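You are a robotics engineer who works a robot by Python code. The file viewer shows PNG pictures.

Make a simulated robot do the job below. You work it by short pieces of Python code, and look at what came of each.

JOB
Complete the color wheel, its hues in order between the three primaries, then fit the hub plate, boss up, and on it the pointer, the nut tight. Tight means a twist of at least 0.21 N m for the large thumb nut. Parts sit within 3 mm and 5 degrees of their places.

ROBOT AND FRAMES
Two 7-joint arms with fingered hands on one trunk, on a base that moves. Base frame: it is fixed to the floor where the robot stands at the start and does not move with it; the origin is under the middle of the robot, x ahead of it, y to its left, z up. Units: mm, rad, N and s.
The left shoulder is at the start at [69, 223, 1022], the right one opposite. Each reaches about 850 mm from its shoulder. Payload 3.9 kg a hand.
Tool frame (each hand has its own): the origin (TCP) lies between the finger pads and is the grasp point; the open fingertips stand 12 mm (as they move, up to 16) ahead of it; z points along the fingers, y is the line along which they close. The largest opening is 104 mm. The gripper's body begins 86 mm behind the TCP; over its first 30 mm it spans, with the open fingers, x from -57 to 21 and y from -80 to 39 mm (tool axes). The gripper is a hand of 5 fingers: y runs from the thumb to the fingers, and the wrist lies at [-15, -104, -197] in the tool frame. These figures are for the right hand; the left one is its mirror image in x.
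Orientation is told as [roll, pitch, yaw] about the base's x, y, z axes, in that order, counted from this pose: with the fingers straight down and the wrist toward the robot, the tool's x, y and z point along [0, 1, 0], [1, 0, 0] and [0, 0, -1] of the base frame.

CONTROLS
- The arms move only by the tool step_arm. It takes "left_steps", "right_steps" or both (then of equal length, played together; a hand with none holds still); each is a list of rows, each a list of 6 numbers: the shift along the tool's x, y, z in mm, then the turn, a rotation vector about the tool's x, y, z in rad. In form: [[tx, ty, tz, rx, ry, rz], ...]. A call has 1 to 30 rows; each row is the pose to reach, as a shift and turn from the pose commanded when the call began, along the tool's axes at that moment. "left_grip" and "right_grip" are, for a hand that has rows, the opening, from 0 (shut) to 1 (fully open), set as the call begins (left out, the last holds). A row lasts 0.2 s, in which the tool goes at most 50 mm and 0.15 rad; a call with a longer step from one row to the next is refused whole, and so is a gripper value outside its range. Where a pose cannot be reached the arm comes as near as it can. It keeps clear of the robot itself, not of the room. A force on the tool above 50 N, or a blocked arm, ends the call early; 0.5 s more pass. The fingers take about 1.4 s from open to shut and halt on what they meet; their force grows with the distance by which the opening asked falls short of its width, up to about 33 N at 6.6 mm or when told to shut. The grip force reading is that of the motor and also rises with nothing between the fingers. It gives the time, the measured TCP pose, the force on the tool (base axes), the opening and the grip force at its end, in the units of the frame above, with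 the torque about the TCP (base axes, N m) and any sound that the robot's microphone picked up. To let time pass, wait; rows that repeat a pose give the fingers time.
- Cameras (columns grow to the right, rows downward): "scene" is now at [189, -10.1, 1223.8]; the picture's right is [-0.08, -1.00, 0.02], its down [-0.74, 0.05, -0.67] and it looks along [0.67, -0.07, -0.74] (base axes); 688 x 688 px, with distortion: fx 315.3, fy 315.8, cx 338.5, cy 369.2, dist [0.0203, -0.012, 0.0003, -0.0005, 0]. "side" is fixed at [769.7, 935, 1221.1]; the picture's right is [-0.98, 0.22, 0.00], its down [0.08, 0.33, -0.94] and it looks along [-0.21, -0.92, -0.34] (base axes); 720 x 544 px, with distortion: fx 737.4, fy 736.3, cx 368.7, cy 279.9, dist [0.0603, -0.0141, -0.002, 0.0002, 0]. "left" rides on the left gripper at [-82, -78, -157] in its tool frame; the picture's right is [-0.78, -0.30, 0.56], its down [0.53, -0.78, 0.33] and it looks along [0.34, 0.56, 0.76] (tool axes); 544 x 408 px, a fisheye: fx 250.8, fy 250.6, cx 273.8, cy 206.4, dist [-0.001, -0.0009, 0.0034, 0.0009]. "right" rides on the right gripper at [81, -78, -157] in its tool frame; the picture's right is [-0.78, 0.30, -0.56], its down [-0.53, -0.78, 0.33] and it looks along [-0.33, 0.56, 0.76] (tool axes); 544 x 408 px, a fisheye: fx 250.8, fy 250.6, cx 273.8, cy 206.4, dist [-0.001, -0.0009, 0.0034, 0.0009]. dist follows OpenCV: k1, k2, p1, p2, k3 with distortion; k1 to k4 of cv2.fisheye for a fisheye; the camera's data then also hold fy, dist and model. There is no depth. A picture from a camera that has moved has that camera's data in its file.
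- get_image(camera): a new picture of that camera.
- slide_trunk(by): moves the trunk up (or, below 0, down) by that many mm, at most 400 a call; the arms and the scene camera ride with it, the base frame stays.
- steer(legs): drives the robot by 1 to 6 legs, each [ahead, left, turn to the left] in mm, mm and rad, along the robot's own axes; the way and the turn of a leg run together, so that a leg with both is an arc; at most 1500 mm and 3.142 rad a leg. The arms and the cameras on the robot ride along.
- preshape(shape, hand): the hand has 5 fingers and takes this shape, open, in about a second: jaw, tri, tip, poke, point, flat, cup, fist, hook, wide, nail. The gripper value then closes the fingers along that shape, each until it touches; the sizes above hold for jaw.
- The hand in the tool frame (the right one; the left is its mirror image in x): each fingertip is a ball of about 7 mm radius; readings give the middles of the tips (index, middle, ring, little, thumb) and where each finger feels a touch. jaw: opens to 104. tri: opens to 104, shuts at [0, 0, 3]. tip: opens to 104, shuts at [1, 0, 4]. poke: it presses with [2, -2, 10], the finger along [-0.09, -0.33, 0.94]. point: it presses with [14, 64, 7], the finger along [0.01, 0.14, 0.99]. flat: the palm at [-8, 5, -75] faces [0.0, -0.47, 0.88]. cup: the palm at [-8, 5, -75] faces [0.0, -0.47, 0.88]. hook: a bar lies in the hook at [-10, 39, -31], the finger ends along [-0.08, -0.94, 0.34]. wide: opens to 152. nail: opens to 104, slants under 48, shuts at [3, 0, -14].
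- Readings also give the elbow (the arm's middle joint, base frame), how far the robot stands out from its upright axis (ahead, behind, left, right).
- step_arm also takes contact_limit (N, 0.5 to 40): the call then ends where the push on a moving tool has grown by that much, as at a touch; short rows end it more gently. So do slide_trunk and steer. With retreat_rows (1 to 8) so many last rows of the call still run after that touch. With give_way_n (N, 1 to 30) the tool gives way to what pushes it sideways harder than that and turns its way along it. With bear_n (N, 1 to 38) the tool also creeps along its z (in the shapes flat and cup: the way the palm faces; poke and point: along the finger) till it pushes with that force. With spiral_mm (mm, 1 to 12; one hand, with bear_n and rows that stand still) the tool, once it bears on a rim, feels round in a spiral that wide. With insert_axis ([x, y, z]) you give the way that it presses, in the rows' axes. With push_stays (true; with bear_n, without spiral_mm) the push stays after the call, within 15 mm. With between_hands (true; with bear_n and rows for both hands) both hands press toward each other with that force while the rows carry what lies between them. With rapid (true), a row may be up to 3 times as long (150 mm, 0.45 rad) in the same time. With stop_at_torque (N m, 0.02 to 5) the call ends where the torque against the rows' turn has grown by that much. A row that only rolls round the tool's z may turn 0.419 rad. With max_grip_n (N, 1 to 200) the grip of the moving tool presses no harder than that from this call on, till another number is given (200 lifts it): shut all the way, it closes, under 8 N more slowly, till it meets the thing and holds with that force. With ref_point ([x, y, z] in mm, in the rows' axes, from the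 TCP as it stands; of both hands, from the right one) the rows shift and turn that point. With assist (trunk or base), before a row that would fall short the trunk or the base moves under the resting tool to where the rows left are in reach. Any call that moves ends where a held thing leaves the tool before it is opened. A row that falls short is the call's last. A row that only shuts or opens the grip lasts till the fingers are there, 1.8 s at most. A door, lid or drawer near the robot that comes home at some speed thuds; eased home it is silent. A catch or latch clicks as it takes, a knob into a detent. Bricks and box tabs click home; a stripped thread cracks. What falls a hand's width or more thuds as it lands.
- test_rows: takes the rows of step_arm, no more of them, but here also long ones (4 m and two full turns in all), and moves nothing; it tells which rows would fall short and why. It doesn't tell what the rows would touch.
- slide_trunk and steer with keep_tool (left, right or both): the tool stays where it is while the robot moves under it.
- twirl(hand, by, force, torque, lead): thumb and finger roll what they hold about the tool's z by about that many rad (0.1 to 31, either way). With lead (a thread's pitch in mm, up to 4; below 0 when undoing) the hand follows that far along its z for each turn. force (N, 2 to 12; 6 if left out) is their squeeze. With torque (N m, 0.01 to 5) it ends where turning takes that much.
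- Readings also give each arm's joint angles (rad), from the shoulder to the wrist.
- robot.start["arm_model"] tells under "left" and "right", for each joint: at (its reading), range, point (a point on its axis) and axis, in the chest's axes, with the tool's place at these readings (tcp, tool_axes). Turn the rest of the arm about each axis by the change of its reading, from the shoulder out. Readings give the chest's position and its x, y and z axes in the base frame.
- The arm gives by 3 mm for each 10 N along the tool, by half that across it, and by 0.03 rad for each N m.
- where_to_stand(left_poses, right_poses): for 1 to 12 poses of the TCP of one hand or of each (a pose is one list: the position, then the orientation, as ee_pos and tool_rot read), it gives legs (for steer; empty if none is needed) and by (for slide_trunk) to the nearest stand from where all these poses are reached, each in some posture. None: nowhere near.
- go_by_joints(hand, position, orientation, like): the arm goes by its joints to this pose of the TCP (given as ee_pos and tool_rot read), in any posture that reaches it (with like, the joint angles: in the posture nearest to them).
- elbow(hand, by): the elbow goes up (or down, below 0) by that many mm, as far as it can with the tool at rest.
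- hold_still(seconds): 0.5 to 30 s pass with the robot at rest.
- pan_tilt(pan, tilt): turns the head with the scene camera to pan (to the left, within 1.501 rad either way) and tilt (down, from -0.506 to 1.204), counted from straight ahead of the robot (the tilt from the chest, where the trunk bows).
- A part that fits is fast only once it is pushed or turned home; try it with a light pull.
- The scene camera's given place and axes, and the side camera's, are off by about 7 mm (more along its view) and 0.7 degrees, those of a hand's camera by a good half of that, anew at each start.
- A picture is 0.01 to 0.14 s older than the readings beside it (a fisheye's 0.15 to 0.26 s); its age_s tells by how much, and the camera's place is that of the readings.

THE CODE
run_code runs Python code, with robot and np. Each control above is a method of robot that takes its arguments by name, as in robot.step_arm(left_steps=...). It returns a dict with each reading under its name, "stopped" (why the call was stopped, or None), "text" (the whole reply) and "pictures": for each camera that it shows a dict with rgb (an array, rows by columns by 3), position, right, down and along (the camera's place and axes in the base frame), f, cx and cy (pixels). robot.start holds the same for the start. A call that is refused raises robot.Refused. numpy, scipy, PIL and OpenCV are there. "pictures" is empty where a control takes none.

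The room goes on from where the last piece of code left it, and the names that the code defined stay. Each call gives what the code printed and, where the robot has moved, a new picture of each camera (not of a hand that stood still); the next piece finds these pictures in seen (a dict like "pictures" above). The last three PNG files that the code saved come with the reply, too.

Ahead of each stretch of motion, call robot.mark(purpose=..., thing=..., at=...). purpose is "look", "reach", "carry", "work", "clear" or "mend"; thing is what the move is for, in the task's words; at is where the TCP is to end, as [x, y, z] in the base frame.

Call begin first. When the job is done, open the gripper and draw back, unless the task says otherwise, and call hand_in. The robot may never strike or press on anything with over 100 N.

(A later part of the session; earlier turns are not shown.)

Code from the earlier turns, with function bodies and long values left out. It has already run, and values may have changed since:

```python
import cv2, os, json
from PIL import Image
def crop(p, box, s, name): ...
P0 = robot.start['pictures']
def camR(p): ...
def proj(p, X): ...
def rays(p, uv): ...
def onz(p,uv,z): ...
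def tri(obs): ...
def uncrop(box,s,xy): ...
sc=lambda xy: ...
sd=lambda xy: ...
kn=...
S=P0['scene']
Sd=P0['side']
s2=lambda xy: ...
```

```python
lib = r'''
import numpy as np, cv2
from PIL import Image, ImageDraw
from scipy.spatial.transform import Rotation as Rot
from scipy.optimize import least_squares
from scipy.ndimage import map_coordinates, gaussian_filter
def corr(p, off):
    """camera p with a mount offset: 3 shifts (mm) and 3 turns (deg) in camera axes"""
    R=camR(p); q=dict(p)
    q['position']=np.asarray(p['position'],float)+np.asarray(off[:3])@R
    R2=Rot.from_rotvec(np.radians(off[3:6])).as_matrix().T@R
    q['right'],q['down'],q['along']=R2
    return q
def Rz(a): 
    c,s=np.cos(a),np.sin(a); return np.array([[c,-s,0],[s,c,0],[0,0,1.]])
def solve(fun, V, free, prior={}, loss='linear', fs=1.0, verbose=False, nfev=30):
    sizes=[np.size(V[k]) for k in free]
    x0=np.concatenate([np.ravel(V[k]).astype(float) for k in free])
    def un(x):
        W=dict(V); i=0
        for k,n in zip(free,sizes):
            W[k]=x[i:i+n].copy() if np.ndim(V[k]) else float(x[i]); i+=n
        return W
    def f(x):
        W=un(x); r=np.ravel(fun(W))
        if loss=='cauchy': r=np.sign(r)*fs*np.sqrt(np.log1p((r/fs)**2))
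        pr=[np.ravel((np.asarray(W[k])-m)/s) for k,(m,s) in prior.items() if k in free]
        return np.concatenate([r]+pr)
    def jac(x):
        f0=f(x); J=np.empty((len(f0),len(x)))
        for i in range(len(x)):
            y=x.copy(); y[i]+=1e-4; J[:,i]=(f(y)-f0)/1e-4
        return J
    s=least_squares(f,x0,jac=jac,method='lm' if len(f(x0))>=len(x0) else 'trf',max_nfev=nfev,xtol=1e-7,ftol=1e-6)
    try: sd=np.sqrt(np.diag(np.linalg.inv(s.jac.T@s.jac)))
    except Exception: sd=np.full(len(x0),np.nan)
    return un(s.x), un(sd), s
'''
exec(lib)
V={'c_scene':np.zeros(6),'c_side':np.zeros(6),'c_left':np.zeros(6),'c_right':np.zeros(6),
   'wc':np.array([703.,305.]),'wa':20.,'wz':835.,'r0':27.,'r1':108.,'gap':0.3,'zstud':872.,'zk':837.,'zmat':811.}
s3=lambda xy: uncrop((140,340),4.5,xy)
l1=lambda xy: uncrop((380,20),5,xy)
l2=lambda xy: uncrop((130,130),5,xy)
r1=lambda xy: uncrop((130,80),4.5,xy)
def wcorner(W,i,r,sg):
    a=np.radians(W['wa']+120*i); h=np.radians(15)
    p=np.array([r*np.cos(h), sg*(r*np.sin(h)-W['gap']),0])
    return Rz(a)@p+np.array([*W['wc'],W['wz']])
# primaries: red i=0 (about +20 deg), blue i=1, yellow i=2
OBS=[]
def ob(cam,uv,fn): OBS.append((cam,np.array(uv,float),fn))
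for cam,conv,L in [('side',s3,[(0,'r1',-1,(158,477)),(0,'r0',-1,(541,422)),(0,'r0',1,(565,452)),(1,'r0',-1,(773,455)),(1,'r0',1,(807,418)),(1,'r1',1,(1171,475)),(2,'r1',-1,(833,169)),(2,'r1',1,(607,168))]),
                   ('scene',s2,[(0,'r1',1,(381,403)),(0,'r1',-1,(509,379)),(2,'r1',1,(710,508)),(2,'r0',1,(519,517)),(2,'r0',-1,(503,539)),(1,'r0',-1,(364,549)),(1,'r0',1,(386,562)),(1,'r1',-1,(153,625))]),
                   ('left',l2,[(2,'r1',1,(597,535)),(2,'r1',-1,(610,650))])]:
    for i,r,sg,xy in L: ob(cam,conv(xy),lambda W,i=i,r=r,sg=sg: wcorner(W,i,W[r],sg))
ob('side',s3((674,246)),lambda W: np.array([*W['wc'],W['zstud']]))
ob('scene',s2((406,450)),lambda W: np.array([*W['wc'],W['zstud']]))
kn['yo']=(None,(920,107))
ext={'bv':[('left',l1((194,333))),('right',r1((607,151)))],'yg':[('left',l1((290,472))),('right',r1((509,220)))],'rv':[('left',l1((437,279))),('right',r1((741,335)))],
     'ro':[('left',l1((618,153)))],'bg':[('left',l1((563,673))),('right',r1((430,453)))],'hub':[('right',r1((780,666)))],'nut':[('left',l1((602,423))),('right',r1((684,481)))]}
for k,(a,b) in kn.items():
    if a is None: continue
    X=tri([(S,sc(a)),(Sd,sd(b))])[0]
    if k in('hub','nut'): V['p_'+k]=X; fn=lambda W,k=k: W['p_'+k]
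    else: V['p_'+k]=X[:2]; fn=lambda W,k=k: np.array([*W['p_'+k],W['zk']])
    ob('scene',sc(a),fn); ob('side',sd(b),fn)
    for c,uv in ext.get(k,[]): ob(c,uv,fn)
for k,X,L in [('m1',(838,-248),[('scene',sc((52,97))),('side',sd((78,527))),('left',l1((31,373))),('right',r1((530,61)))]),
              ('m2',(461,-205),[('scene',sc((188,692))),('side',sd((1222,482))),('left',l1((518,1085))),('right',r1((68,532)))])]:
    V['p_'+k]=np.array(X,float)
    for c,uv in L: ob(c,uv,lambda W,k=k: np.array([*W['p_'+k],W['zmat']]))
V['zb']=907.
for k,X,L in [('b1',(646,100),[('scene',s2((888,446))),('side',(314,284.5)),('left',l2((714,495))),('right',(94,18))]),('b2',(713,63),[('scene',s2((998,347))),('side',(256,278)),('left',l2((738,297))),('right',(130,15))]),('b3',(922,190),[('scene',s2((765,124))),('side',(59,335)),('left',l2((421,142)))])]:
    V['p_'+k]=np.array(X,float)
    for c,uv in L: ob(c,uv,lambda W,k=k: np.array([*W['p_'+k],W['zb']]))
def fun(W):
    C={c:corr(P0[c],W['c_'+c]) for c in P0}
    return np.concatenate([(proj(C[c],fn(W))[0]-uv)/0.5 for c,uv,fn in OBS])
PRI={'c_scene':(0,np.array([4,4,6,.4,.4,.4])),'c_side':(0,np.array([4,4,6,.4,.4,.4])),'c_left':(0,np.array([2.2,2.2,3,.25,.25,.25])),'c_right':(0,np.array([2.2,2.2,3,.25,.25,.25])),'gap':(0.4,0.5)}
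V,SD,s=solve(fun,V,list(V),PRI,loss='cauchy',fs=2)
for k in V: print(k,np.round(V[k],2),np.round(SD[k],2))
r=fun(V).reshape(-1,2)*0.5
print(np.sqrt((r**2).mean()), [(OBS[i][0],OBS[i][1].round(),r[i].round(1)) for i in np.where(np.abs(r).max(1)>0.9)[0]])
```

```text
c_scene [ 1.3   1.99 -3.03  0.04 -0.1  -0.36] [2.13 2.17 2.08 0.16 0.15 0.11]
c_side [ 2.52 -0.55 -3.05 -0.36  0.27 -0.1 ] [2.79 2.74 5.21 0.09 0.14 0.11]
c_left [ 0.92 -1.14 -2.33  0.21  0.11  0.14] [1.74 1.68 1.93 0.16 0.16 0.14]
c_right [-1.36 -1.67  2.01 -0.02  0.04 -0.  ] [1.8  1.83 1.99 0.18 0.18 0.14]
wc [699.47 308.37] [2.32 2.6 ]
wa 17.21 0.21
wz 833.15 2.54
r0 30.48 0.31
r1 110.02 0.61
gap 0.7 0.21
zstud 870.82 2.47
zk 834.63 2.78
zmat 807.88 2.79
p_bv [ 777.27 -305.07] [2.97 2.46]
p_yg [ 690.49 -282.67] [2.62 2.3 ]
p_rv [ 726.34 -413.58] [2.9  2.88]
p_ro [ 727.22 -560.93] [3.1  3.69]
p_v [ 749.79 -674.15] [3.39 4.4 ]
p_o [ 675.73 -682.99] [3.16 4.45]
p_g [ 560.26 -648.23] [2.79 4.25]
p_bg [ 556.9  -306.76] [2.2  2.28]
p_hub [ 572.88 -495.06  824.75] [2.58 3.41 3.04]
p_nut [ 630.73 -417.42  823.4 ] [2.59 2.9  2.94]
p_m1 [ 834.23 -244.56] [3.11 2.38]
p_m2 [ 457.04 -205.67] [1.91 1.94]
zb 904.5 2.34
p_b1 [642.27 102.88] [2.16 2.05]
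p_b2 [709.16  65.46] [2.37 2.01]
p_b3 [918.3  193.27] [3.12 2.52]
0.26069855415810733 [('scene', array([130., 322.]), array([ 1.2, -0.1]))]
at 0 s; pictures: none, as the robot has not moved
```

```python
lib2 = r'''
H15=np.radians(15)
# a part: list of solids in its own frame; a solid is ('prism',poly2d,z0,z1) / ('cyl',cx,cy,r,z0,z1) / ('ring',ri,ro,z0,z1)
def wedge_poly(W,n=8):
    r0,r1,g=W['r0'],W['r1'],W['gap']
    def a(r): return H15-np.arcsin(g/r)
    a1=a(r1); a0=a(r0)
    P=[(r0*np.cos(a0),-r0*np.sin(a0))]+[(r1*np.cos(t),r1*np.sin(t)) for t in np.linspace(-a1,a1,n+1)]+[(r0*np.cos(a0),r0*np.sin(a0))]
    return np.array(P)
def wedge_solids(W):
    return [('prism',wedge_poly(W)-[W['rk'],0],-W['th'],0.),('cyl',0,0,W['kr'],0.,W['kh'])]
def wheel_solids(W):
    L=[('ring',W['Ri'],W['Ro'],W['dzr']-W['hr'],W['dzr']),('cyl',0,0,W['Rh'],-W['th'],W['dzh']),('cyl',0,0,W['Rs'],W['dzh'],W['hs'])]
    P=wedge_poly(W)
    for i in range(3): L.append(('prism',P@Rz(np.radians(120*i))[:2,:2].T,-W['th'],0.))
    L.append(('floor',W['Ri'],-W['th']))
    return L
def inside(sol,X,m=0.15):
    k=sol[0]
    if k=='prism':
        P=sol[1]; ok=(X[...,2]>sol[2]+m)&(X[...,2]<sol[3]-m)
        for a,b in zip(P,np.roll(P,-1,0)):
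            d=(b-a)/np.linalg.norm(b-a); ok&=(d[0]*(X[...,1]-a[1])-d[1]*(X[...,0]-a[0]))>m
        return ok
    if k=='cyl': return (np.hypot(X[...,0]-sol[1],X[...,1]-sol[2])<sol[3]-m)&(X[...,2]>sol[4]+m)&(X[...,2]<sol[5]-m)
    if k=='ring':
        r=np.hypot(X[...,0],X[...,1]); return (r>sol[1]+m)&(r<sol[2]-m)&(X[...,2]>sol[3]+m)&(X[...,2]<sol[4]-m)
    return np.zeros(X.shape[:-1],bool)
def edge_pts(sols,cam,counts=None,step=3.):
    """points, tangents, tags of all edges, in the part's frame (cam: camera place in that frame)"""
    Ps,Ts,G=[],[],[]; cn=[]; it=iter(counts) if counts is not None else None
    def N(L,lo=1):
        n=next(it) if it is not None else max(lo,int(round(L/step))); cn.append(n); return n
    def add(P,T,g):
        Ps.append(P); Ts.append(np.broadcast_to(T,P.shape)); 
        if it is None: G.extend([g]*len(P))
    def circ(cx,cy,r,z,g):
        n=N(2*np.pi*r,16); t=np.arange(n)*2*np.pi/n; c,s=np.cos(t),np.sin(t)
        add(np.stack([cx+r*c,cy+r*s,np.full(n,z)],1),np.stack([-s,c,0*s],1),g)
    for si,s in enumerate(sols):
        if s[0]=='prism':
            P=s[1]; Q=np.roll(P,-1,0)
            for j,(a,b) in enumerate(zip(P,Q)):
                L=np.linalg.norm(b-a); n=N(L); u=(np.arange(n)+.5)/n; xy=a+u[:,None]*(b-a); T=np.array([*(b-a)/L,0])
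                add(np.c_[xy,np.full(n,s[3])],T,(si,'top',j)); add(np.c_[xy,np.full(n,s[2])],T,(si,'bot',j))
        elif s[0]=='cyl':
            _,cx,cy,r,z0,z1=s; circ(cx,cy,r,z1,(si,'top',0)); circ(cx,cy,r,z0,(si,'bot',0))
            d=cam[:2]-[cx,cy]; D=np.linalg.norm(d); a=np.arctan2(d[1],d[0]); b=np.arccos(min(1,r/D))
            for sg in(-1,1):
                n=N(max(z1-z0-3,1)*1.5); z=z0+1.5+(np.arange(n)+.5)/n*(z1-z0-3)
                add(np.c_[np.full(n,cx+r*np.cos(a+sg*b)),np.full(n,cy+r*np.sin(a+sg*b)),z],np.array([0,0,1.]),(si,'sil',sg))
        elif s[0]=='ring':
            circ(0,0,s[1],s[4],(si,'top',0)); circ(0,0,s[2],s[4],(si,'top',1))
        elif s[0]=='floor': circ(0,0,s[1],s[2],(si,'bot',0))
    return np.concatenate(Ps),np.concatenate(Ts),G,cn
def cam_of(W,name):
    p=IM[name]; off=np.array(W['c_'+p['cam']])
    if 'e_'+name in W: off=off+W['e_'+name]
    return corr(p,off)
def visible(W,X,C,parts):
    d=C-X; d/=np.linalg.norm(d,axis=1)[:,None]
    t=np.r_[np.arange(0.5,12,0.7),np.arange(12,90,1.5)]
    Y=X[:,None,:]+d[:,None,:]*t[None,:,None]; vis=np.ones(len(X),bool)
    for pt in parts:
        R,o=pt['pose'](W); Z=(Y-o)@R
        for s in pt['sol'](W): vis&=~inside(s,Z).any(1)
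    return vis
def measure(W,name,pt,occ=(),w=3.,mask=None,keep=None,step=None,thr=6.):
    p=cam_of(W,name); R,o=pt['pose'](W); cl=(p['position']-o)@R
    if step is None: step=max(2.,2.0*np.linalg.norm(cl)/p['f'])
    P,T,G,cn=edge_pts(pt['sol'](W),cl,None,step)
    X=P@R.T+o; ok=visible(W,X,p['position'],[pt]+list(occ))
    if keep is not None: ok&=np.array([keep(g) for g in G])
    uv=proj(p,X); t=proj(p,X+0.2*T@R.T)-uv; t/=np.linalg.norm(t,axis=1)[:,None]+1e-12; n=np.stack([-t[:,1],t[:,0]],1)
    img=IM[name]['rgb'].astype(np.float32); h,wd=img.shape[:2]
    ok&=(uv[:,0]>3)&(uv[:,0]<wd-4)&(uv[:,1]>3)&(uv[:,1]<h-4)&((X-p['position'])@p['along']>10)
    if p['model']=='fisheye': ok&=np.hypot(uv[:,0]-271.5,uv[:,1]-203.5)<280
    if mask is None: mask=IM[name].get('mask')
    if mask is not None:
        ok&=~mask[np.clip(uv[:,1].round().astype(int),0,h-1),np.clip(uv[:,0].round().astype(int),0,wd-1)]
    idx=np.where(ok)[0]; s=np.arange(-w-1,w+1.01,0.2)
    if len(idx)==0: return None
    prof=0
    for dt in(-0.8,0,0.8):
        q=uv[idx,None,:]+n[idx,None,:]*s[None,:,None]+t[idx,None,:]*dt
        prof=prof+np.stack([map_coordinates(img[...,c],[q[...,1],q[...,0]],order=1,mode='nearest') for c in range(3)],-1)/3
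    prof=gaussian_filter(prof,(0,2.5,0),mode='nearest'); g=np.linalg.norm(np.gradient(prof,0.2,axis=1),axis=2)
    I,Q,A=[],[],[]
    for k,i in enumerate(idx):
        gg=g[k]; pk=np.where((gg[1:-1]>gg[:-2])&(gg[1:-1]>=gg[2:])&(np.abs(s[1:-1])<=w)&(gg[1:-1]>thr))[0]+1
        if not len(pk): continue
        j=pk[np.argmax(np.sqrt(gg[pk])*np.exp(-0.5*(s[pk]/(0.6*w))**2))]
        ds=0.2*0.5*(gg[j-1]-gg[j+1])/(gg[j-1]-2*gg[j]+gg[j+1]-1e-9)
        I.append(i); Q.append(uv[i]+n[i]*(s[j]+ds)); A.append(gg[j])
    if not I: return None
    I=np.array(I); return dict(name=name,pt=pt,cn=cn,I=I,Q=np.array(Q),n=n[I],wt=np.clip(np.array(A)/20,0.3,1),G=[G[i] for i in I],vis=idx)
def mres(W,m,p=None):
    p=p or cam_of(W,m['name']); R,o=m['pt']['pose'](W)
    P=edge_pts(m['pt']['sol'](W),(p['position']-o)@R,m['cn'])[0][m['I']]
    return ((proj(p,P@R.T+o)-m['Q'])*m['n']).sum(1)
def efun(M,sig=0.4):
    def f(W):
        C={n:cam_of(W,n) for n in {m['name'] for m in M}}
        return np.concatenate([mres(W,m,C[m['name']])*m['wt']/sig for m in M])
    return f
def overlay(W,name,parts,box,s,fn,M=(),allv=False):
    p=cam_of(W,name); im=Image.fromarray(IM[name]['rgb']).crop(box); im=im.resize((int(im.width*s),int(im.height*s)),Image.BICUBIC); d=ImageDraw.Draw(im)
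    to=lambda uv:(uv-np.array(box[:2])+.5)*s-.5
    for pt in parts:
        R,o=pt['pose'](W); cl=(p['position']-o)@R
        P=edge_pts(pt['sol'](W),cl,None,max(1.,1.3*np.linalg.norm(cl)/p['f']))[0]; X=P@R.T+o
        if not allv: X=X[visible(W,X,p['position'],parts)]
        if len(X)==0: continue
        for u,v in to(proj(p,X)): d.ellipse([u-1,v-1,u+1,v+1],fill=pt.get('col',(255,255,255)))
    for m in M:
        if m['name']==name:
            for u,v in to(m['Q']): d.ellipse([u-1,v-1,u+1,v+1],fill=(255,0,0))
    if fn: im.save(fn)
    return im
def flat(key,sol,z):
    return dict(key=key,sol=sol,pose=lambda W:(Rz(np.radians(W[key][2])),np.array([W[key][0],W[key][1],z(W)])))
'''
exec(lib2)
IM={}
def keepim(name,p,cam): IM[name]=dict(p,cam=cam)
for c in P0: keepim(c+'0',P0[c],c)
V.update(th=10.,rk=76.,kr=6.5,kh=16.,Ri=111.,Ro=122.,dzr=1.,hr=28.,Rh=29.,dzh=1.,Rs=4.,hs=38.)
V['wh']=np.array([*V['wc'],V['wa']])
WHEEL=flat('wh',wheel_solids,lambda W:W['wz'])
tips={'bv':(118,154),'yg':(243,318),'rv':(366,147),'ro':(772,136),'o':(1143,235),'g':(1257,392),'bg':(452,412)}
Sc=corr(S,V['c_scene']); Sdc=corr(Sd,V['c_side'])
for k,xy in tips.items():
    t=onz(Sc,sc(xy),V['zmat']+10)[0]; d=V['p_'+k]-t[:2]
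    V['w_'+k]=np.array([*V['p_'+k],np.degrees(np.arctan2(d[1],d[0]))]); print(k,V['w_'+k],np.linalg.norm(d))
py=onz(Sdc,sd((920,107)),V['zk'])[0]; t=onz(Sdc,sd((911,171)),V['zmat']+10)[0]; t2=onz(Sc,sc((1186,541)),V['zmat']+10)[0]
print(py,t,t2); d=py[:2]-t[:2]; V['w_yo']=np.array([*py[:2],np.degrees(np.arctan2(d[1],d[0]))])
V['w_v']=np.array([*V['p_v'],90.])
KEYS=['ro','o','yo','yg','g','bg','bv','v','rv']
WM={k:flat('w_'+k,wedge_solids,lambda W:W['zmat']+W['th']) for k in KEYS}
overlay(V,'scene0',list(WM.values()),(400,260,688,440),4.5,'a.png')
overlay(V,'side0',list(WM.values()),(150,170,420,290),5,'b.png')
overlay(V,'side0',[WHEEL],(140,340,440,544),4.5,'c.png')
```

```text
bv [ 777.268 -305.065  -75.614] 46.009511586668786
yg [ 690.491 -282.669    0.337] 49.464323520316164
rv [ 726.339 -413.575 -145.456] 46.88940884449379
ro [ 727.219 -560.935  133.318] 52.32271646548632
o [ 675.725 -682.988   89.099] 48.660412802216165
g [ 560.264 -648.234  100.343] 52.86337457375759
bg [ 556.904 -306.763  116.149] 48.62378525118714
[ 478.569 -653.543  834.631] [ 491.53  -606.384  817.879] [ 493.138 -604.441  817.879]
at 0 s; pictures: a.png, b.png, c.png
```

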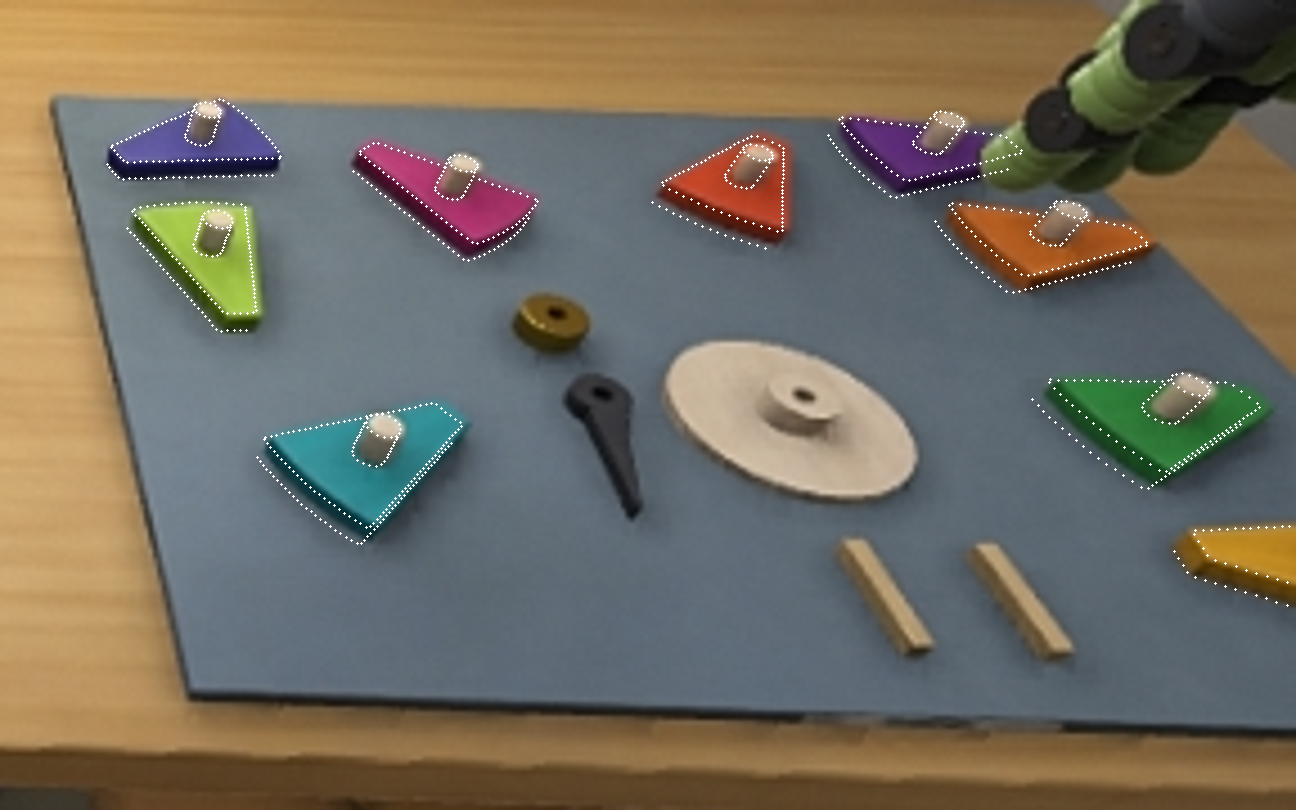

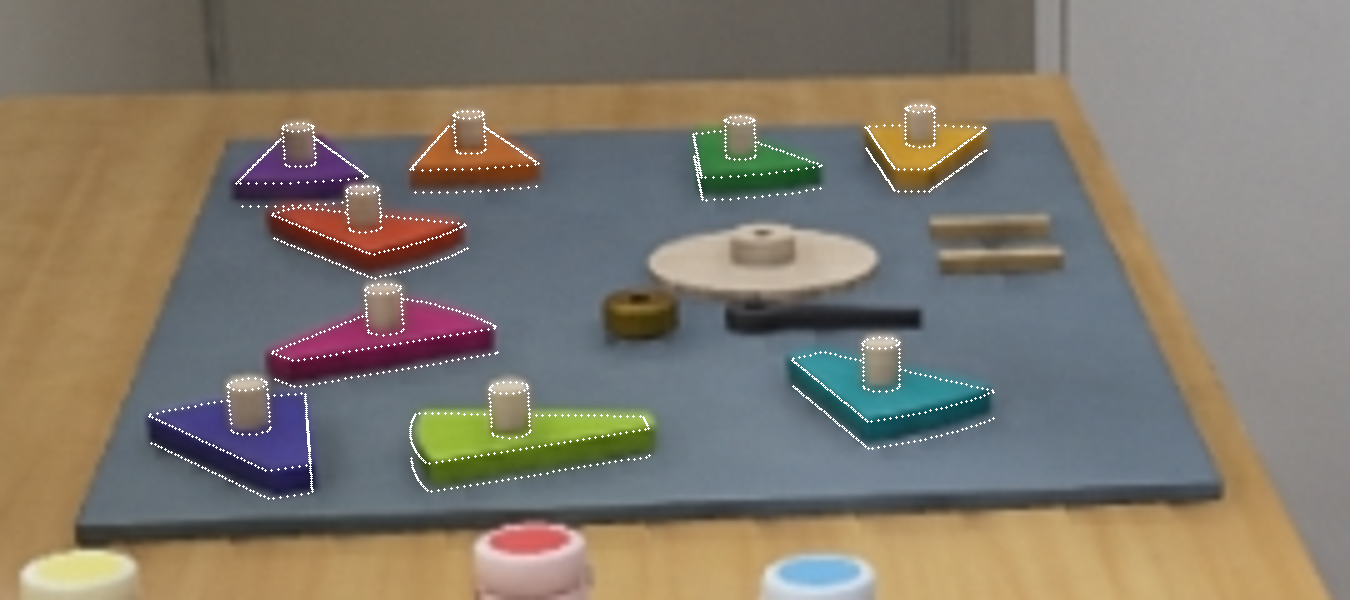

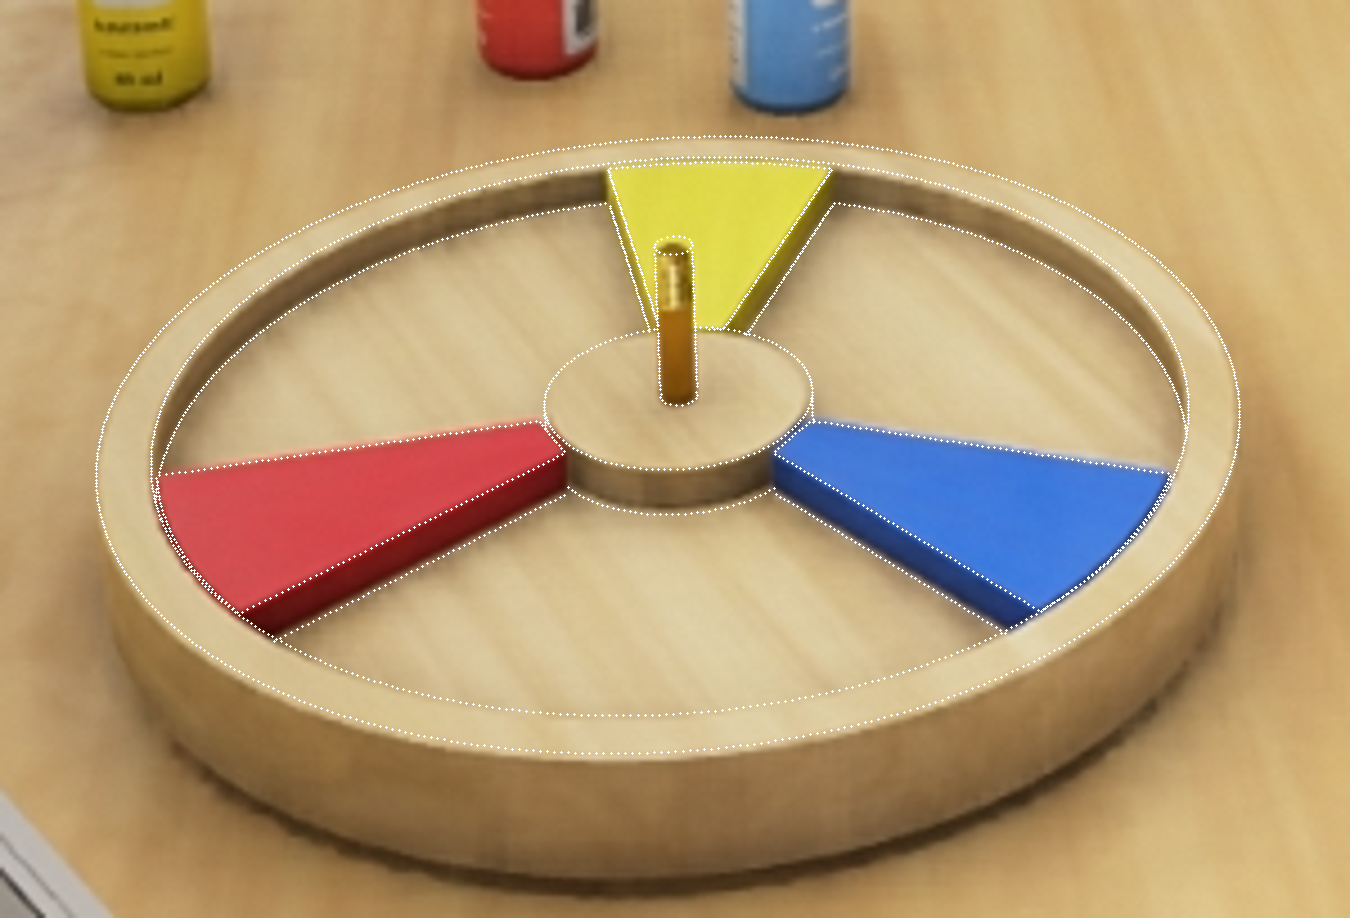

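```python
import time
def polymask(name,polys):
    m=np.zeros(IM[name]['rgb'].shape[:2],np.uint8)
    for P in polys: cv2.fillPoly(m,[np.round(np.array(P)).astype(np.int32)],1)
    IM[name]['mask']=m>0
polymask('scene0',[[(615,302),(615,288),(640,260),(688,230),(688,300),(640,304)]])
polymask('left0',[[(0,408),(0,200),(190,160),(272,185),(270,210),(238,226),(226,232),(208,224),(202,232),(222,238),(250,265),(262,290),(320,320),(300,408)]])
polymask('right0',[[(276,190),(300,175),(360,160),(544,260),(544,408),(230,350),(240,310),(300,258),(330,236),(320,226),(290,214),(276,204)]])
V.update(th=8.5,zmat=809.5,rk=77.)
VIEW={'scene0':KEYS,'side0':KEYS,'left0':['bv','yg','rv','bg'],'right0':['bv','yg','rv','bg']}
free=['c_scene','c_side','c_left','c_right','wh','wz','r0','r1','gap','th','rk','kr','kh','Ri','Ro','dzr','Rh','dzh','Rs','hs','zmat']+['w_'+k for k in KEYS]
t0=time.time()
for it,w in enumerate((2.5,1.8,1.5)):
    M=[]
    for n,ks in VIEW.items():
        for k in ks:
            m=measure(V,n,WM[k],[WM[j] for j in KEYS if j!=k and np.hypot(*(V['w_'+j]-V['w_'+k])[:2])<140],w=w)
            if m: M.append(m)
    for n in ('scene0','side0','left0'):
        M.append(measure(V,n,WHEEL,w=w,step=4.))
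    V,SD,s=solve(efun(M,0.5),V,free,PRI,loss='cauchy',fs=1.2,nfev=8)
    print(it,time.time()-t0,np.median(np.abs(efun(M,1)(V))))
for k in free: print(k,np.round(V[k],2),np.round(SD[k],2))
overlay(V,'left0',list(WM.values()),(380,20,544,250),5,'a.png',M)
overlay(V,'scene0',[WHEEL],(60,270,240,390),7,'b.png',M)
overlay(V,'side0',[WHEEL],(140,340,440,544),4.5,'c.png',M)
```

```text
0 17.401912450790405 0.1423166672698976
1 28.84180998802185 0.14260887877080408
2 43.457634687423706 0.14158856630859767
c_scene [-1.41  2.04 -2.78  0.04  0.09 -0.27] [1.64 1.64 1.94 0.04 0.09 0.09]
c_side [ 1.64 -0.18 -2.88 -0.33  0.37 -0.01] [2.65 2.35 4.97 0.02 0.12 0.05]
c_left [ 1.72 -1.07 -3.53  0.12  0.07  0.22] [1.6  1.5  1.79 0.1  0.1  0.1 ]
c_right [-1.27 -2.    2.12 -0.15 -0.04 -0.08] [1.67 1.71 1.9  0.13 0.13 0.12]
wh [699.59 308.49  17.08] [2.2  2.41 0.13]
wz 833.46 2.4
r0 30.82 0.22
r1 110.9 0.52
gap 0.7 0.04
th 9.47 0.07
rk 78.81 0.39
kr 6.6 0.06
kh 15.48 0.11
Ri 110.72 0.52
Ro 122.01 0.57
dzr -0.33 0.06
Rh 27.87 0.16
dzh 0.38 0.12
Rs 3.66 0.08
hs 36.55 0.27
zmat 809.79 2.48
w_ro [ 725.61 -562.26  133.18] [2.64 2.89 0.47]
w_o [ 673.62 -683.71   89.92] [2.64 3.37 0.48]
w_yo [ 476.58 -653.12 -104.92] [2.22 3.22 0.43]
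w_yg [ 689.12 -282.98   -0.09] [2.25 1.93 0.25]
w_g [ 558.11 -649.19   99.05] [2.33 3.2  0.36]
w_bg [ 555.58 -306.47  116.72] [1.91 1.93 0.24]
w_bv [ 776.12 -305.6   -73.94] [2.56 2.06 0.27]
w_v [ 747.67 -675.83   86.2 ] [2.84 3.36 0.67]
w_rv [ 724.7  -413.96 -145.7 ] [2.48 2.35 0.34]
at 0 s; pictures: a.png, b.png, c.png
```

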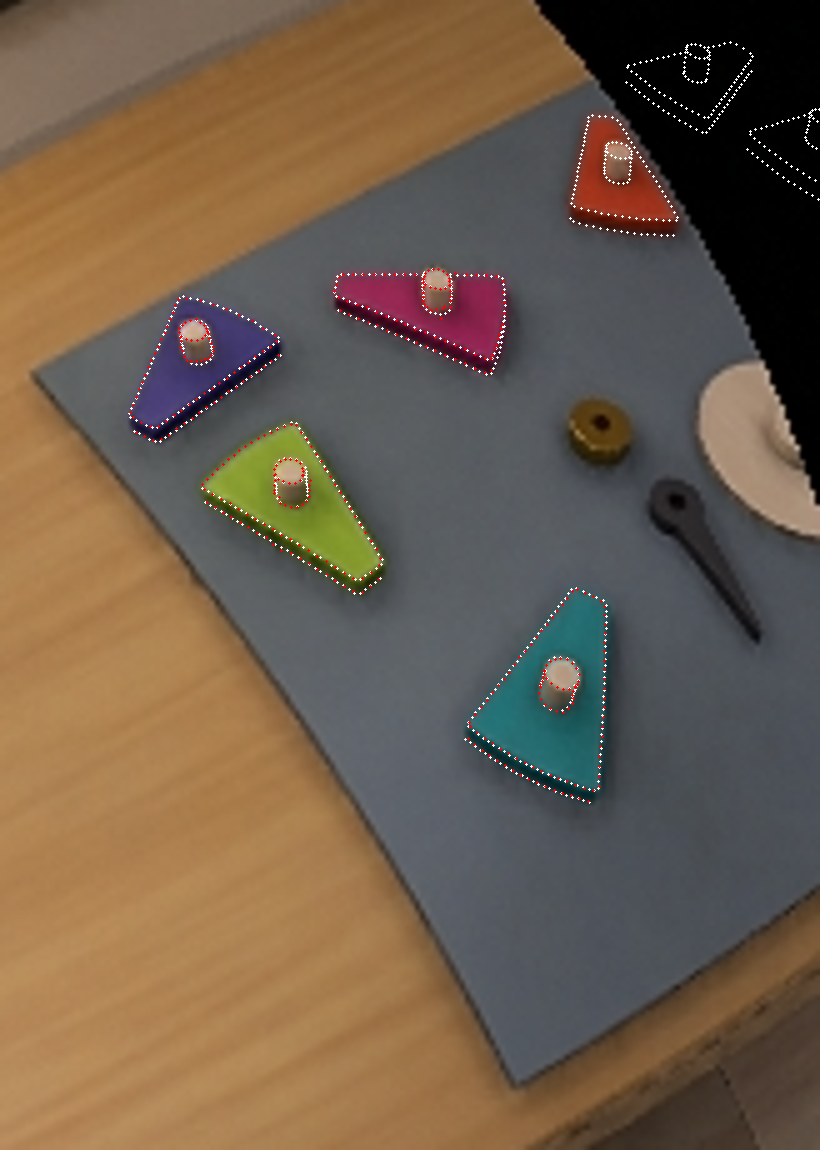

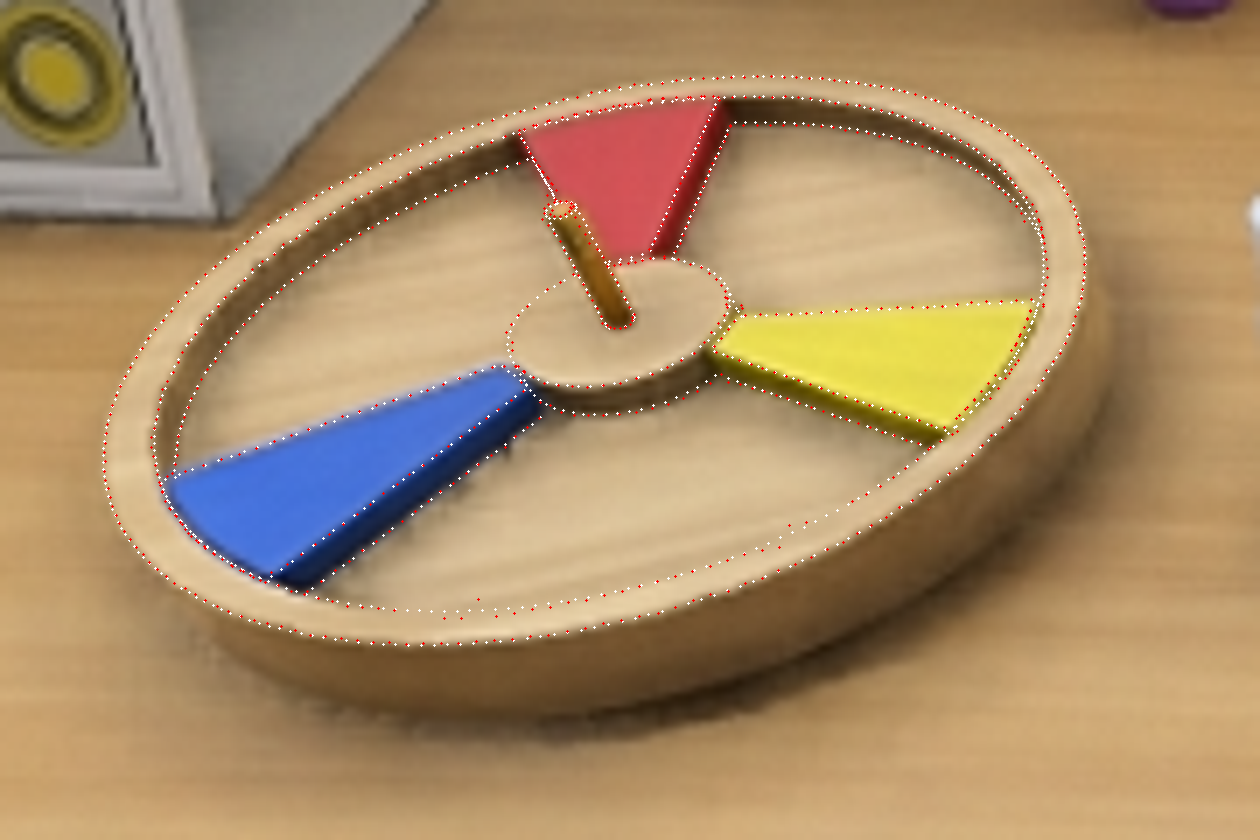

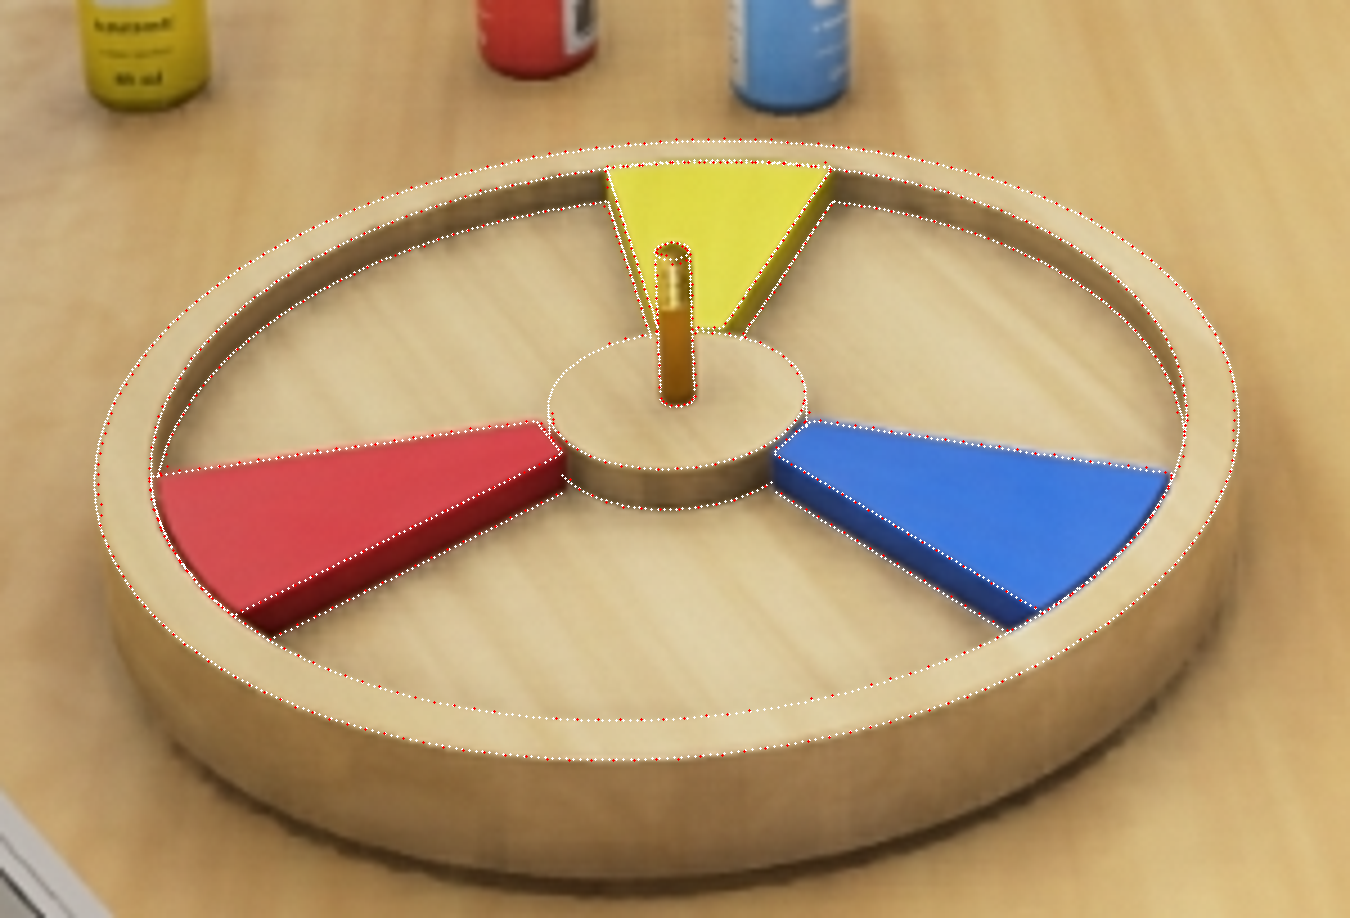

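```python
lib3 = r'''
R0=np.array([[0,1,0],[1,0,0],[0,0,-1.]]).T
def toolR(rpy): return Rot.from_euler('xyz',rpy).as_matrix()@R0
def yawR(deg): return toolR([0,0,np.radians(deg)])
def rpy_of(R): return Rot.from_matrix(R@R0.T).as_euler('xyz')
AM=robot.start['arm_model']
def rod(a,t):
    K=np.array([[0,-a[2],a[1]],[a[2],0,-a[0]],[-a[1],a[0],0]]); return np.eye(3)+np.sin(t)*K+(1-np.cos(t))*K@K
def fk(hand,q):
    m=AM[hand]; R=np.eye(3); t=np.zeros(3); pts=[]; axs=[]
    for i in range(7):
        a=np.array(m['axis'][i]); a/=np.linalg.norm(a); p=np.array(m['point'][i])
        pts.append(R@p+t); axs.append(R@a)
        Ri=rod(a,q[i]-m['at'][i]); t=t+R@(p-Ri@p); R=R@Ri
    return R@np.array(m['tcp'])+t, R@np.array(m['tool_axes']).T, np.array(pts), np.array(axs)
def ik(hand,P,R,q0,n=60,k=0.15):
    rg=np.array(AM[hand]['range']); mid=rg.mean(1); hw=(rg[:,1]-rg[:,0])/2; q=np.array(q0,float)
    for _ in range(n):
        p,Rq,pts,axs=fk(hand,q); e=np.r_[(P-p)/300,Rot.from_matrix(R@Rq.T).as_rotvec()]
        J=np.vstack([np.cross(axs,p-pts).T/300,axs.T]); Jp=J.T@np.linalg.inv(J@J.T+1e-3*np.eye(6))
        u=(q-mid)/hw; dq=Jp@e+(np.eye(7)-np.linalg.pinv(J)@J)@(-k*(u**5*2+0.2*u))
        dq*=min(1,0.3/np.abs(dq).max()); q=np.clip(q+dq,rg[:,0],rg[:,1])
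    p,Rq,pts,axs=fk(hand,q)
    return q,np.linalg.norm(P-p)+300*np.linalg.norm(Rot.from_matrix(R@Rq.T).as_rotvec()),np.minimum(q-rg[:,0],rg[:,1]-q).min(),pts
def rows_to(p0,Rs,poses):
    return [np.r_[(np.asarray(p)-p0)@Rs,Rot.from_matrix(Rs.T@R).as_rotvec()].tolist() for p,R in poses]
'''
exec(lib3)
st=robot.start
CR=np.array(st['chest axes']).T; CP=np.array(st['chest position'])
for h in('left','right'):
    p,R,pts,_=fk(h,st[h+'_joint angles']); print(CR@p+CP, (pts@CR.T+CP).round(0).tolist())
q0=np.array(st['right_joint angles'])
for dz in (0,120,220):
  print('trunk',dz)
  for P in [(450,-200),(550,-200),(630,-200),(450,0),(550,0),(630,0)]:
    out=[]
    Pc=CR.T@(np.array([*P,840-dz])-CP)
    qm=ik('right',Pc,CR.T@yawR(40),q0,100)[0]
    res={}
    for seq in (range(40,-121,-20),range(60,201,20)):
        q=qm
        for y in seq:
            q,e,mg,pts=ik('right',Pc,CR.T@yawR(y),q,25); res[y]=(mg if e<3 else -1)
    print(P,' '.join(f'{y}:{res[y]:.1f}' for y in sorted(res) if res[y]>-1))
```

```text
[ 501.743   16.576 1095.142] [[69.0, 153.0, 1022.0], [69.0, 222.0, 1022.0], [157.0, 249.0, 1056.0], [364.0, 295.0, 1146.0], [387.0, 214.0, 1198.0], [398.0, 32.0, 1292.0], [431.0, 32.0, 1248.0]]
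[ 376.289 -332.564 1043.273] [[69.0, -154.0, 1022.0], [69.0, -224.0, 1022.0], [101.0, -316.0, 1015.0], [186.0, -530.0, 1014.0], [221.0, -481.0, 1092.0], [271.0, -347.0, 1240.0], [304.0, -348.0, 1196.0]]
trunk 0
(450, -200) -120:0.2 -100:0.2 -80:0.2 -60:0.3 -40:0.2 -20:0.2 0:0.2 20:0.2 40:0.2
(550, -200) -120:0.1 -100:0.2 -80:0.3 -60:0.3 -40:0.4 -20:0.5 0:0.5 20:0.6 40:0.0
(630, -200) -120:0.0 -100:0.1 -80:0.3 -60:0.4 -40:0.5 -20:0.7 0:0.8 20:0.4
(450, 0) -120:0.1 -100:0.2 -80:0.2 -60:0.3 -40:0.4 -20:0.5 0:0.4 20:0.4 40:0.4 60:0.3
(550, 0) -100:0.1 -80:0.2 -60:0.3 -40:0.4 -20:0.5 0:0.7 20:0.7 40:0.5
(630, 0) -80:0.1 -60:0.3 -40:0.4 -20:0.5 0:0.6 20:0.7 40:0.2
trunk 120
(450, -200) -120:0.3 -100:0.3 -80:0.3 -60:0.3 -40:0.3 -20:0.2 0:0.2 20:0.3 40:0.3
(550, -200) -120:0.2 -100:0.3 -80:0.3 -60:0.4 -40:0.5 -20:0.5 0:0.5 20:0.6 40:0.1 200:0.1
(630, -200) -120:0.1 -100:0.3 -80:0.4 -60:0.5 -40:0.6 -20:0.6 0:0.6 20:0.5
(450, 0) -120:0.2 -100:0.2 -80:0.3 -60:0.3 -40:0.4 -20:0.5 0:0.5 20:0.4 40:0.5 60:0.5
(550, 0) -120:0.0 -100:0.1 -80:0.2 -60:0.3 -40:0.4 -20:0.6 0:0.5 20:0.5 40:0.7 60:0.0
(630, 0) -80:0.0 -60:0.2 -40:0.4 -20:0.5 0:0.6 20:0.7 40:0.3
trunk 220
(450, -200) -120:0.3 -100:0.3 -80:0.3 -60:0.4 -40:0.3 -20:0.1 0:0.0 20:0.2 40:0.4 200:0.3
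(550, -200) -120:0.3 -100:0.3 -80:0.4 -60:0.5 -40:0.4 -20:0.3 0:0.2 20:0.4 40:0.2 200:0.2
(630, -200) -100:0.4 -80:0.5 -60:0.6 -40:0.5 -20:0.4 0:0.4 20:0.6
(450, 0) -120:0.2 -100:0.2 -80:0.3 -60:0.3 -40:0.4 -20:0.5 0:0.3 20:0.1 40:0.2 60:0.5
(550, 0) -100:0.1 -80:0.2 -60:0.3 -40:0.4 -20:0.5 0:0.4 20:0.3 40:0.5 60:0.0
(630, 0) -60:0.1 -40:0.3 -20:0.4 0:0.5 20:0.6 40:0.3
at 0 s; pictures: none, as the robot has not moved
```

```python
def tr(hand,poses,state=None):
    s_=state or st
    p0=np.array(s_[hand+'_ee_pos']); Rs=toolR(s_[hand+'_tool_rot'])
    try:
        r=robot.test_rows(**{hand+'_steps':rows_to(p0,Rs,poses)})
        return r['text']
    except robot.Refused as e: return 'refused '+str(e)
for z in (840,720):
  for P in [(520,-200),(600,-200),(520,0)]:
    print(z,P,'+',tr('right',[((*P,z),yawR(y)) for y in range(20,171,15)]))
    print(z,P,'-',tr('right',[((*P,z),yawR(y)) for y in range(0,-121,-15)]))
```

```text
840 (520, -200) + right hand would fall short: row 3, 4, 5, 6, 7, 8, 9, 10, 11 (row 3: joint 7 at its end (1 is at the shoulder); short by 0.0 mm and 0.122 rad; another posture of the arm reaches the last pose; with assist the robot looks for a place from which the rows are in reach)
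right fingertips at the last pose, as now bent (base frame): [[461.0, -195.0, 838.0], [463.0, -178.0, 837.0], [466.0, -162.0, 841.0], [470.0, -147.0, 860.0], [577.0, -210.0, 840.0]]
840 (520, -200) - every row is in reach
right fingertips at the last pose, as now bent (base frame): [[495.0, -253.0, 839.0], [480.0, -245.0, 838.0], [465.0, -237.0, 842.0], [453.0, -227.0, 860.0], [548.0, -148.0, 840.0]]
840 (600, -200) + right hand would fall short: row 3, 4, 5, 6, 7, 8, 9, 10, 11 (row 3: joint 7 at its end (1 is at the shoulder); short by 0.0 mm and 0.244 rad; no clear posture reaches the last pose from here; it does with the base 100.0 mm ahead and 0.0 to the left; it does with the tool turned by [-0.052, -0.262, 0.0] rad about the base axes; with assist the robot looks for a place from which the rows are in reach)
right fingertips at the last pose, as now bent (base frame): [[541.0, -195.0, 839.0], [543.0, -178.0, 838.0], [546.0, -162.0, 842.0], [550.0, -147.0, 861.0], [657.0, -210.0, 840.0]]
840 (600, -200) - every row is in reach
right fingertips at the last pose, as now bent (base frame): [[575.0, -253.0, 839.0], [560.0, -245.0, 838.0], [545.0, -237.0, 842.0], [533.0, -227.0, 861.0], [628.0, -148.0, 840.0]]
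840 (520, 0) + right hand would fall short: row 5, 6, 7, 8, 9, 10, 11 (row 5: joint 7 at its end (1 is at the shoulder); short by 1.0 mm and 0.297 rad; another posture of the arm reaches the last pose; with assist the robot looks for a place from which the rows are in reach)
right fingertips at the last pose, as now bent (base frame): [[461.0, 5.0, 838.0], [463.0, 22.0, 837.0], [466.0, 38.0, 841.0], [470.0, 53.0, 860.0], [577.0, -10.0, 839.0]]
840 (520, 0) - right hand would fall short: row 6, 7, 8, 9 (row 6: the arm would meet the other arm; short by 1.0 mm and 0.175 rad; another posture of the arm reaches the last pose; with assist the robot looks for a place from which the rows are in reach)
right fingertips at the last pose, as now bent (base frame): [[495.0, -53.0, 838.0], [480.0, -45.0, 837.0], [465.0, -37.0, 841.0], [453.0, -27.0, 860.0], [548.0, 52.0, 839.0]]
720 (520, -200) + right hand would fall short: row 3, 4, 5, 6, 7, 8, 9, 10, 11 (row 3: joint 7 at its end (1 is at the shoulder); short by 0.0 mm and 0.105 rad; another posture of the arm reaches the last pose; with assist the robot looks for a place from which the rows are in reach)
right fingertips at the last pose, as now bent (base frame): [[461.0, -196.0, 718.0], [463.0, -179.0, 717.0], [466.0, -162.0, 721.0], [470.0, -147.0, 740.0], [577.0, -210.0, 720.0]]
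720 (520, -200) - every row is in reach
right fingertips at the last pose, as now bent (base frame): [[495.0, -253.0, 719.0], [480.0, -245.0, 718.0], [465.0, -237.0, 722.0], [453.0, -228.0, 740.0], [549.0, -149.0, 720.0]]
720 (600, -200) + right hand would fall short: row 3, 4, 5, 6, 7, 8, 9, 10, 11 (row 3: joint 7 at its end (1 is at the shoulder); short by 0.0 mm and 0.244 rad; the last pose is in reach with the trunk moved by -100.0 mm; with assist the robot looks for a place from which the rows are in reach)
right fingertips at the last pose, as now bent (base frame): [[541.0, -196.0, 719.0], [543.0, -179.0, 718.0], [546.0, -162.0, 722.0], [550.0, -147.0, 741.0], [657.0, -210.0, 720.0]]
720 (600, -200) - every row is in reach
right fingertips at the last pose, as now bent (base frame): [[575.0, -253.0, 719.0], [560.0, -245.0, 718.0], [545.0, -237.0, 722.0], [533.0, -228.0, 741.0], [629.0, -149.0, 720.0]]
720 (520, 0) + right hand would fall short: row 5, 6, 7, 8, 9, 10, 11 (row 5: joint 7 at its end (1 is at the shoulder); short by 1.0 mm and 0.279 rad; another posture of the arm reaches the last pose; with assist the robot looks for a place from which the rows are in reach)
right fingertips at the last pose, as now bent (base frame): [[461.0, 4.0, 718.0], [463.0, 21.0, 717.0], [466.0, 38.0, 721.0], [470.0, 53.0, 740.0], [577.0, -10.0, 719.0]]
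720 (520, 0) - every row is in reach
right fingertips at the last pose, as now bent (base frame): [[495.0, -53.0, 718.0], [480.0, -45.0, 717.0], [465.0, -37.0, 721.0], [453.0, -28.0, 740.0], [549.0, 51.0, 719.0]]
at 0 s; pictures: scene, side
```

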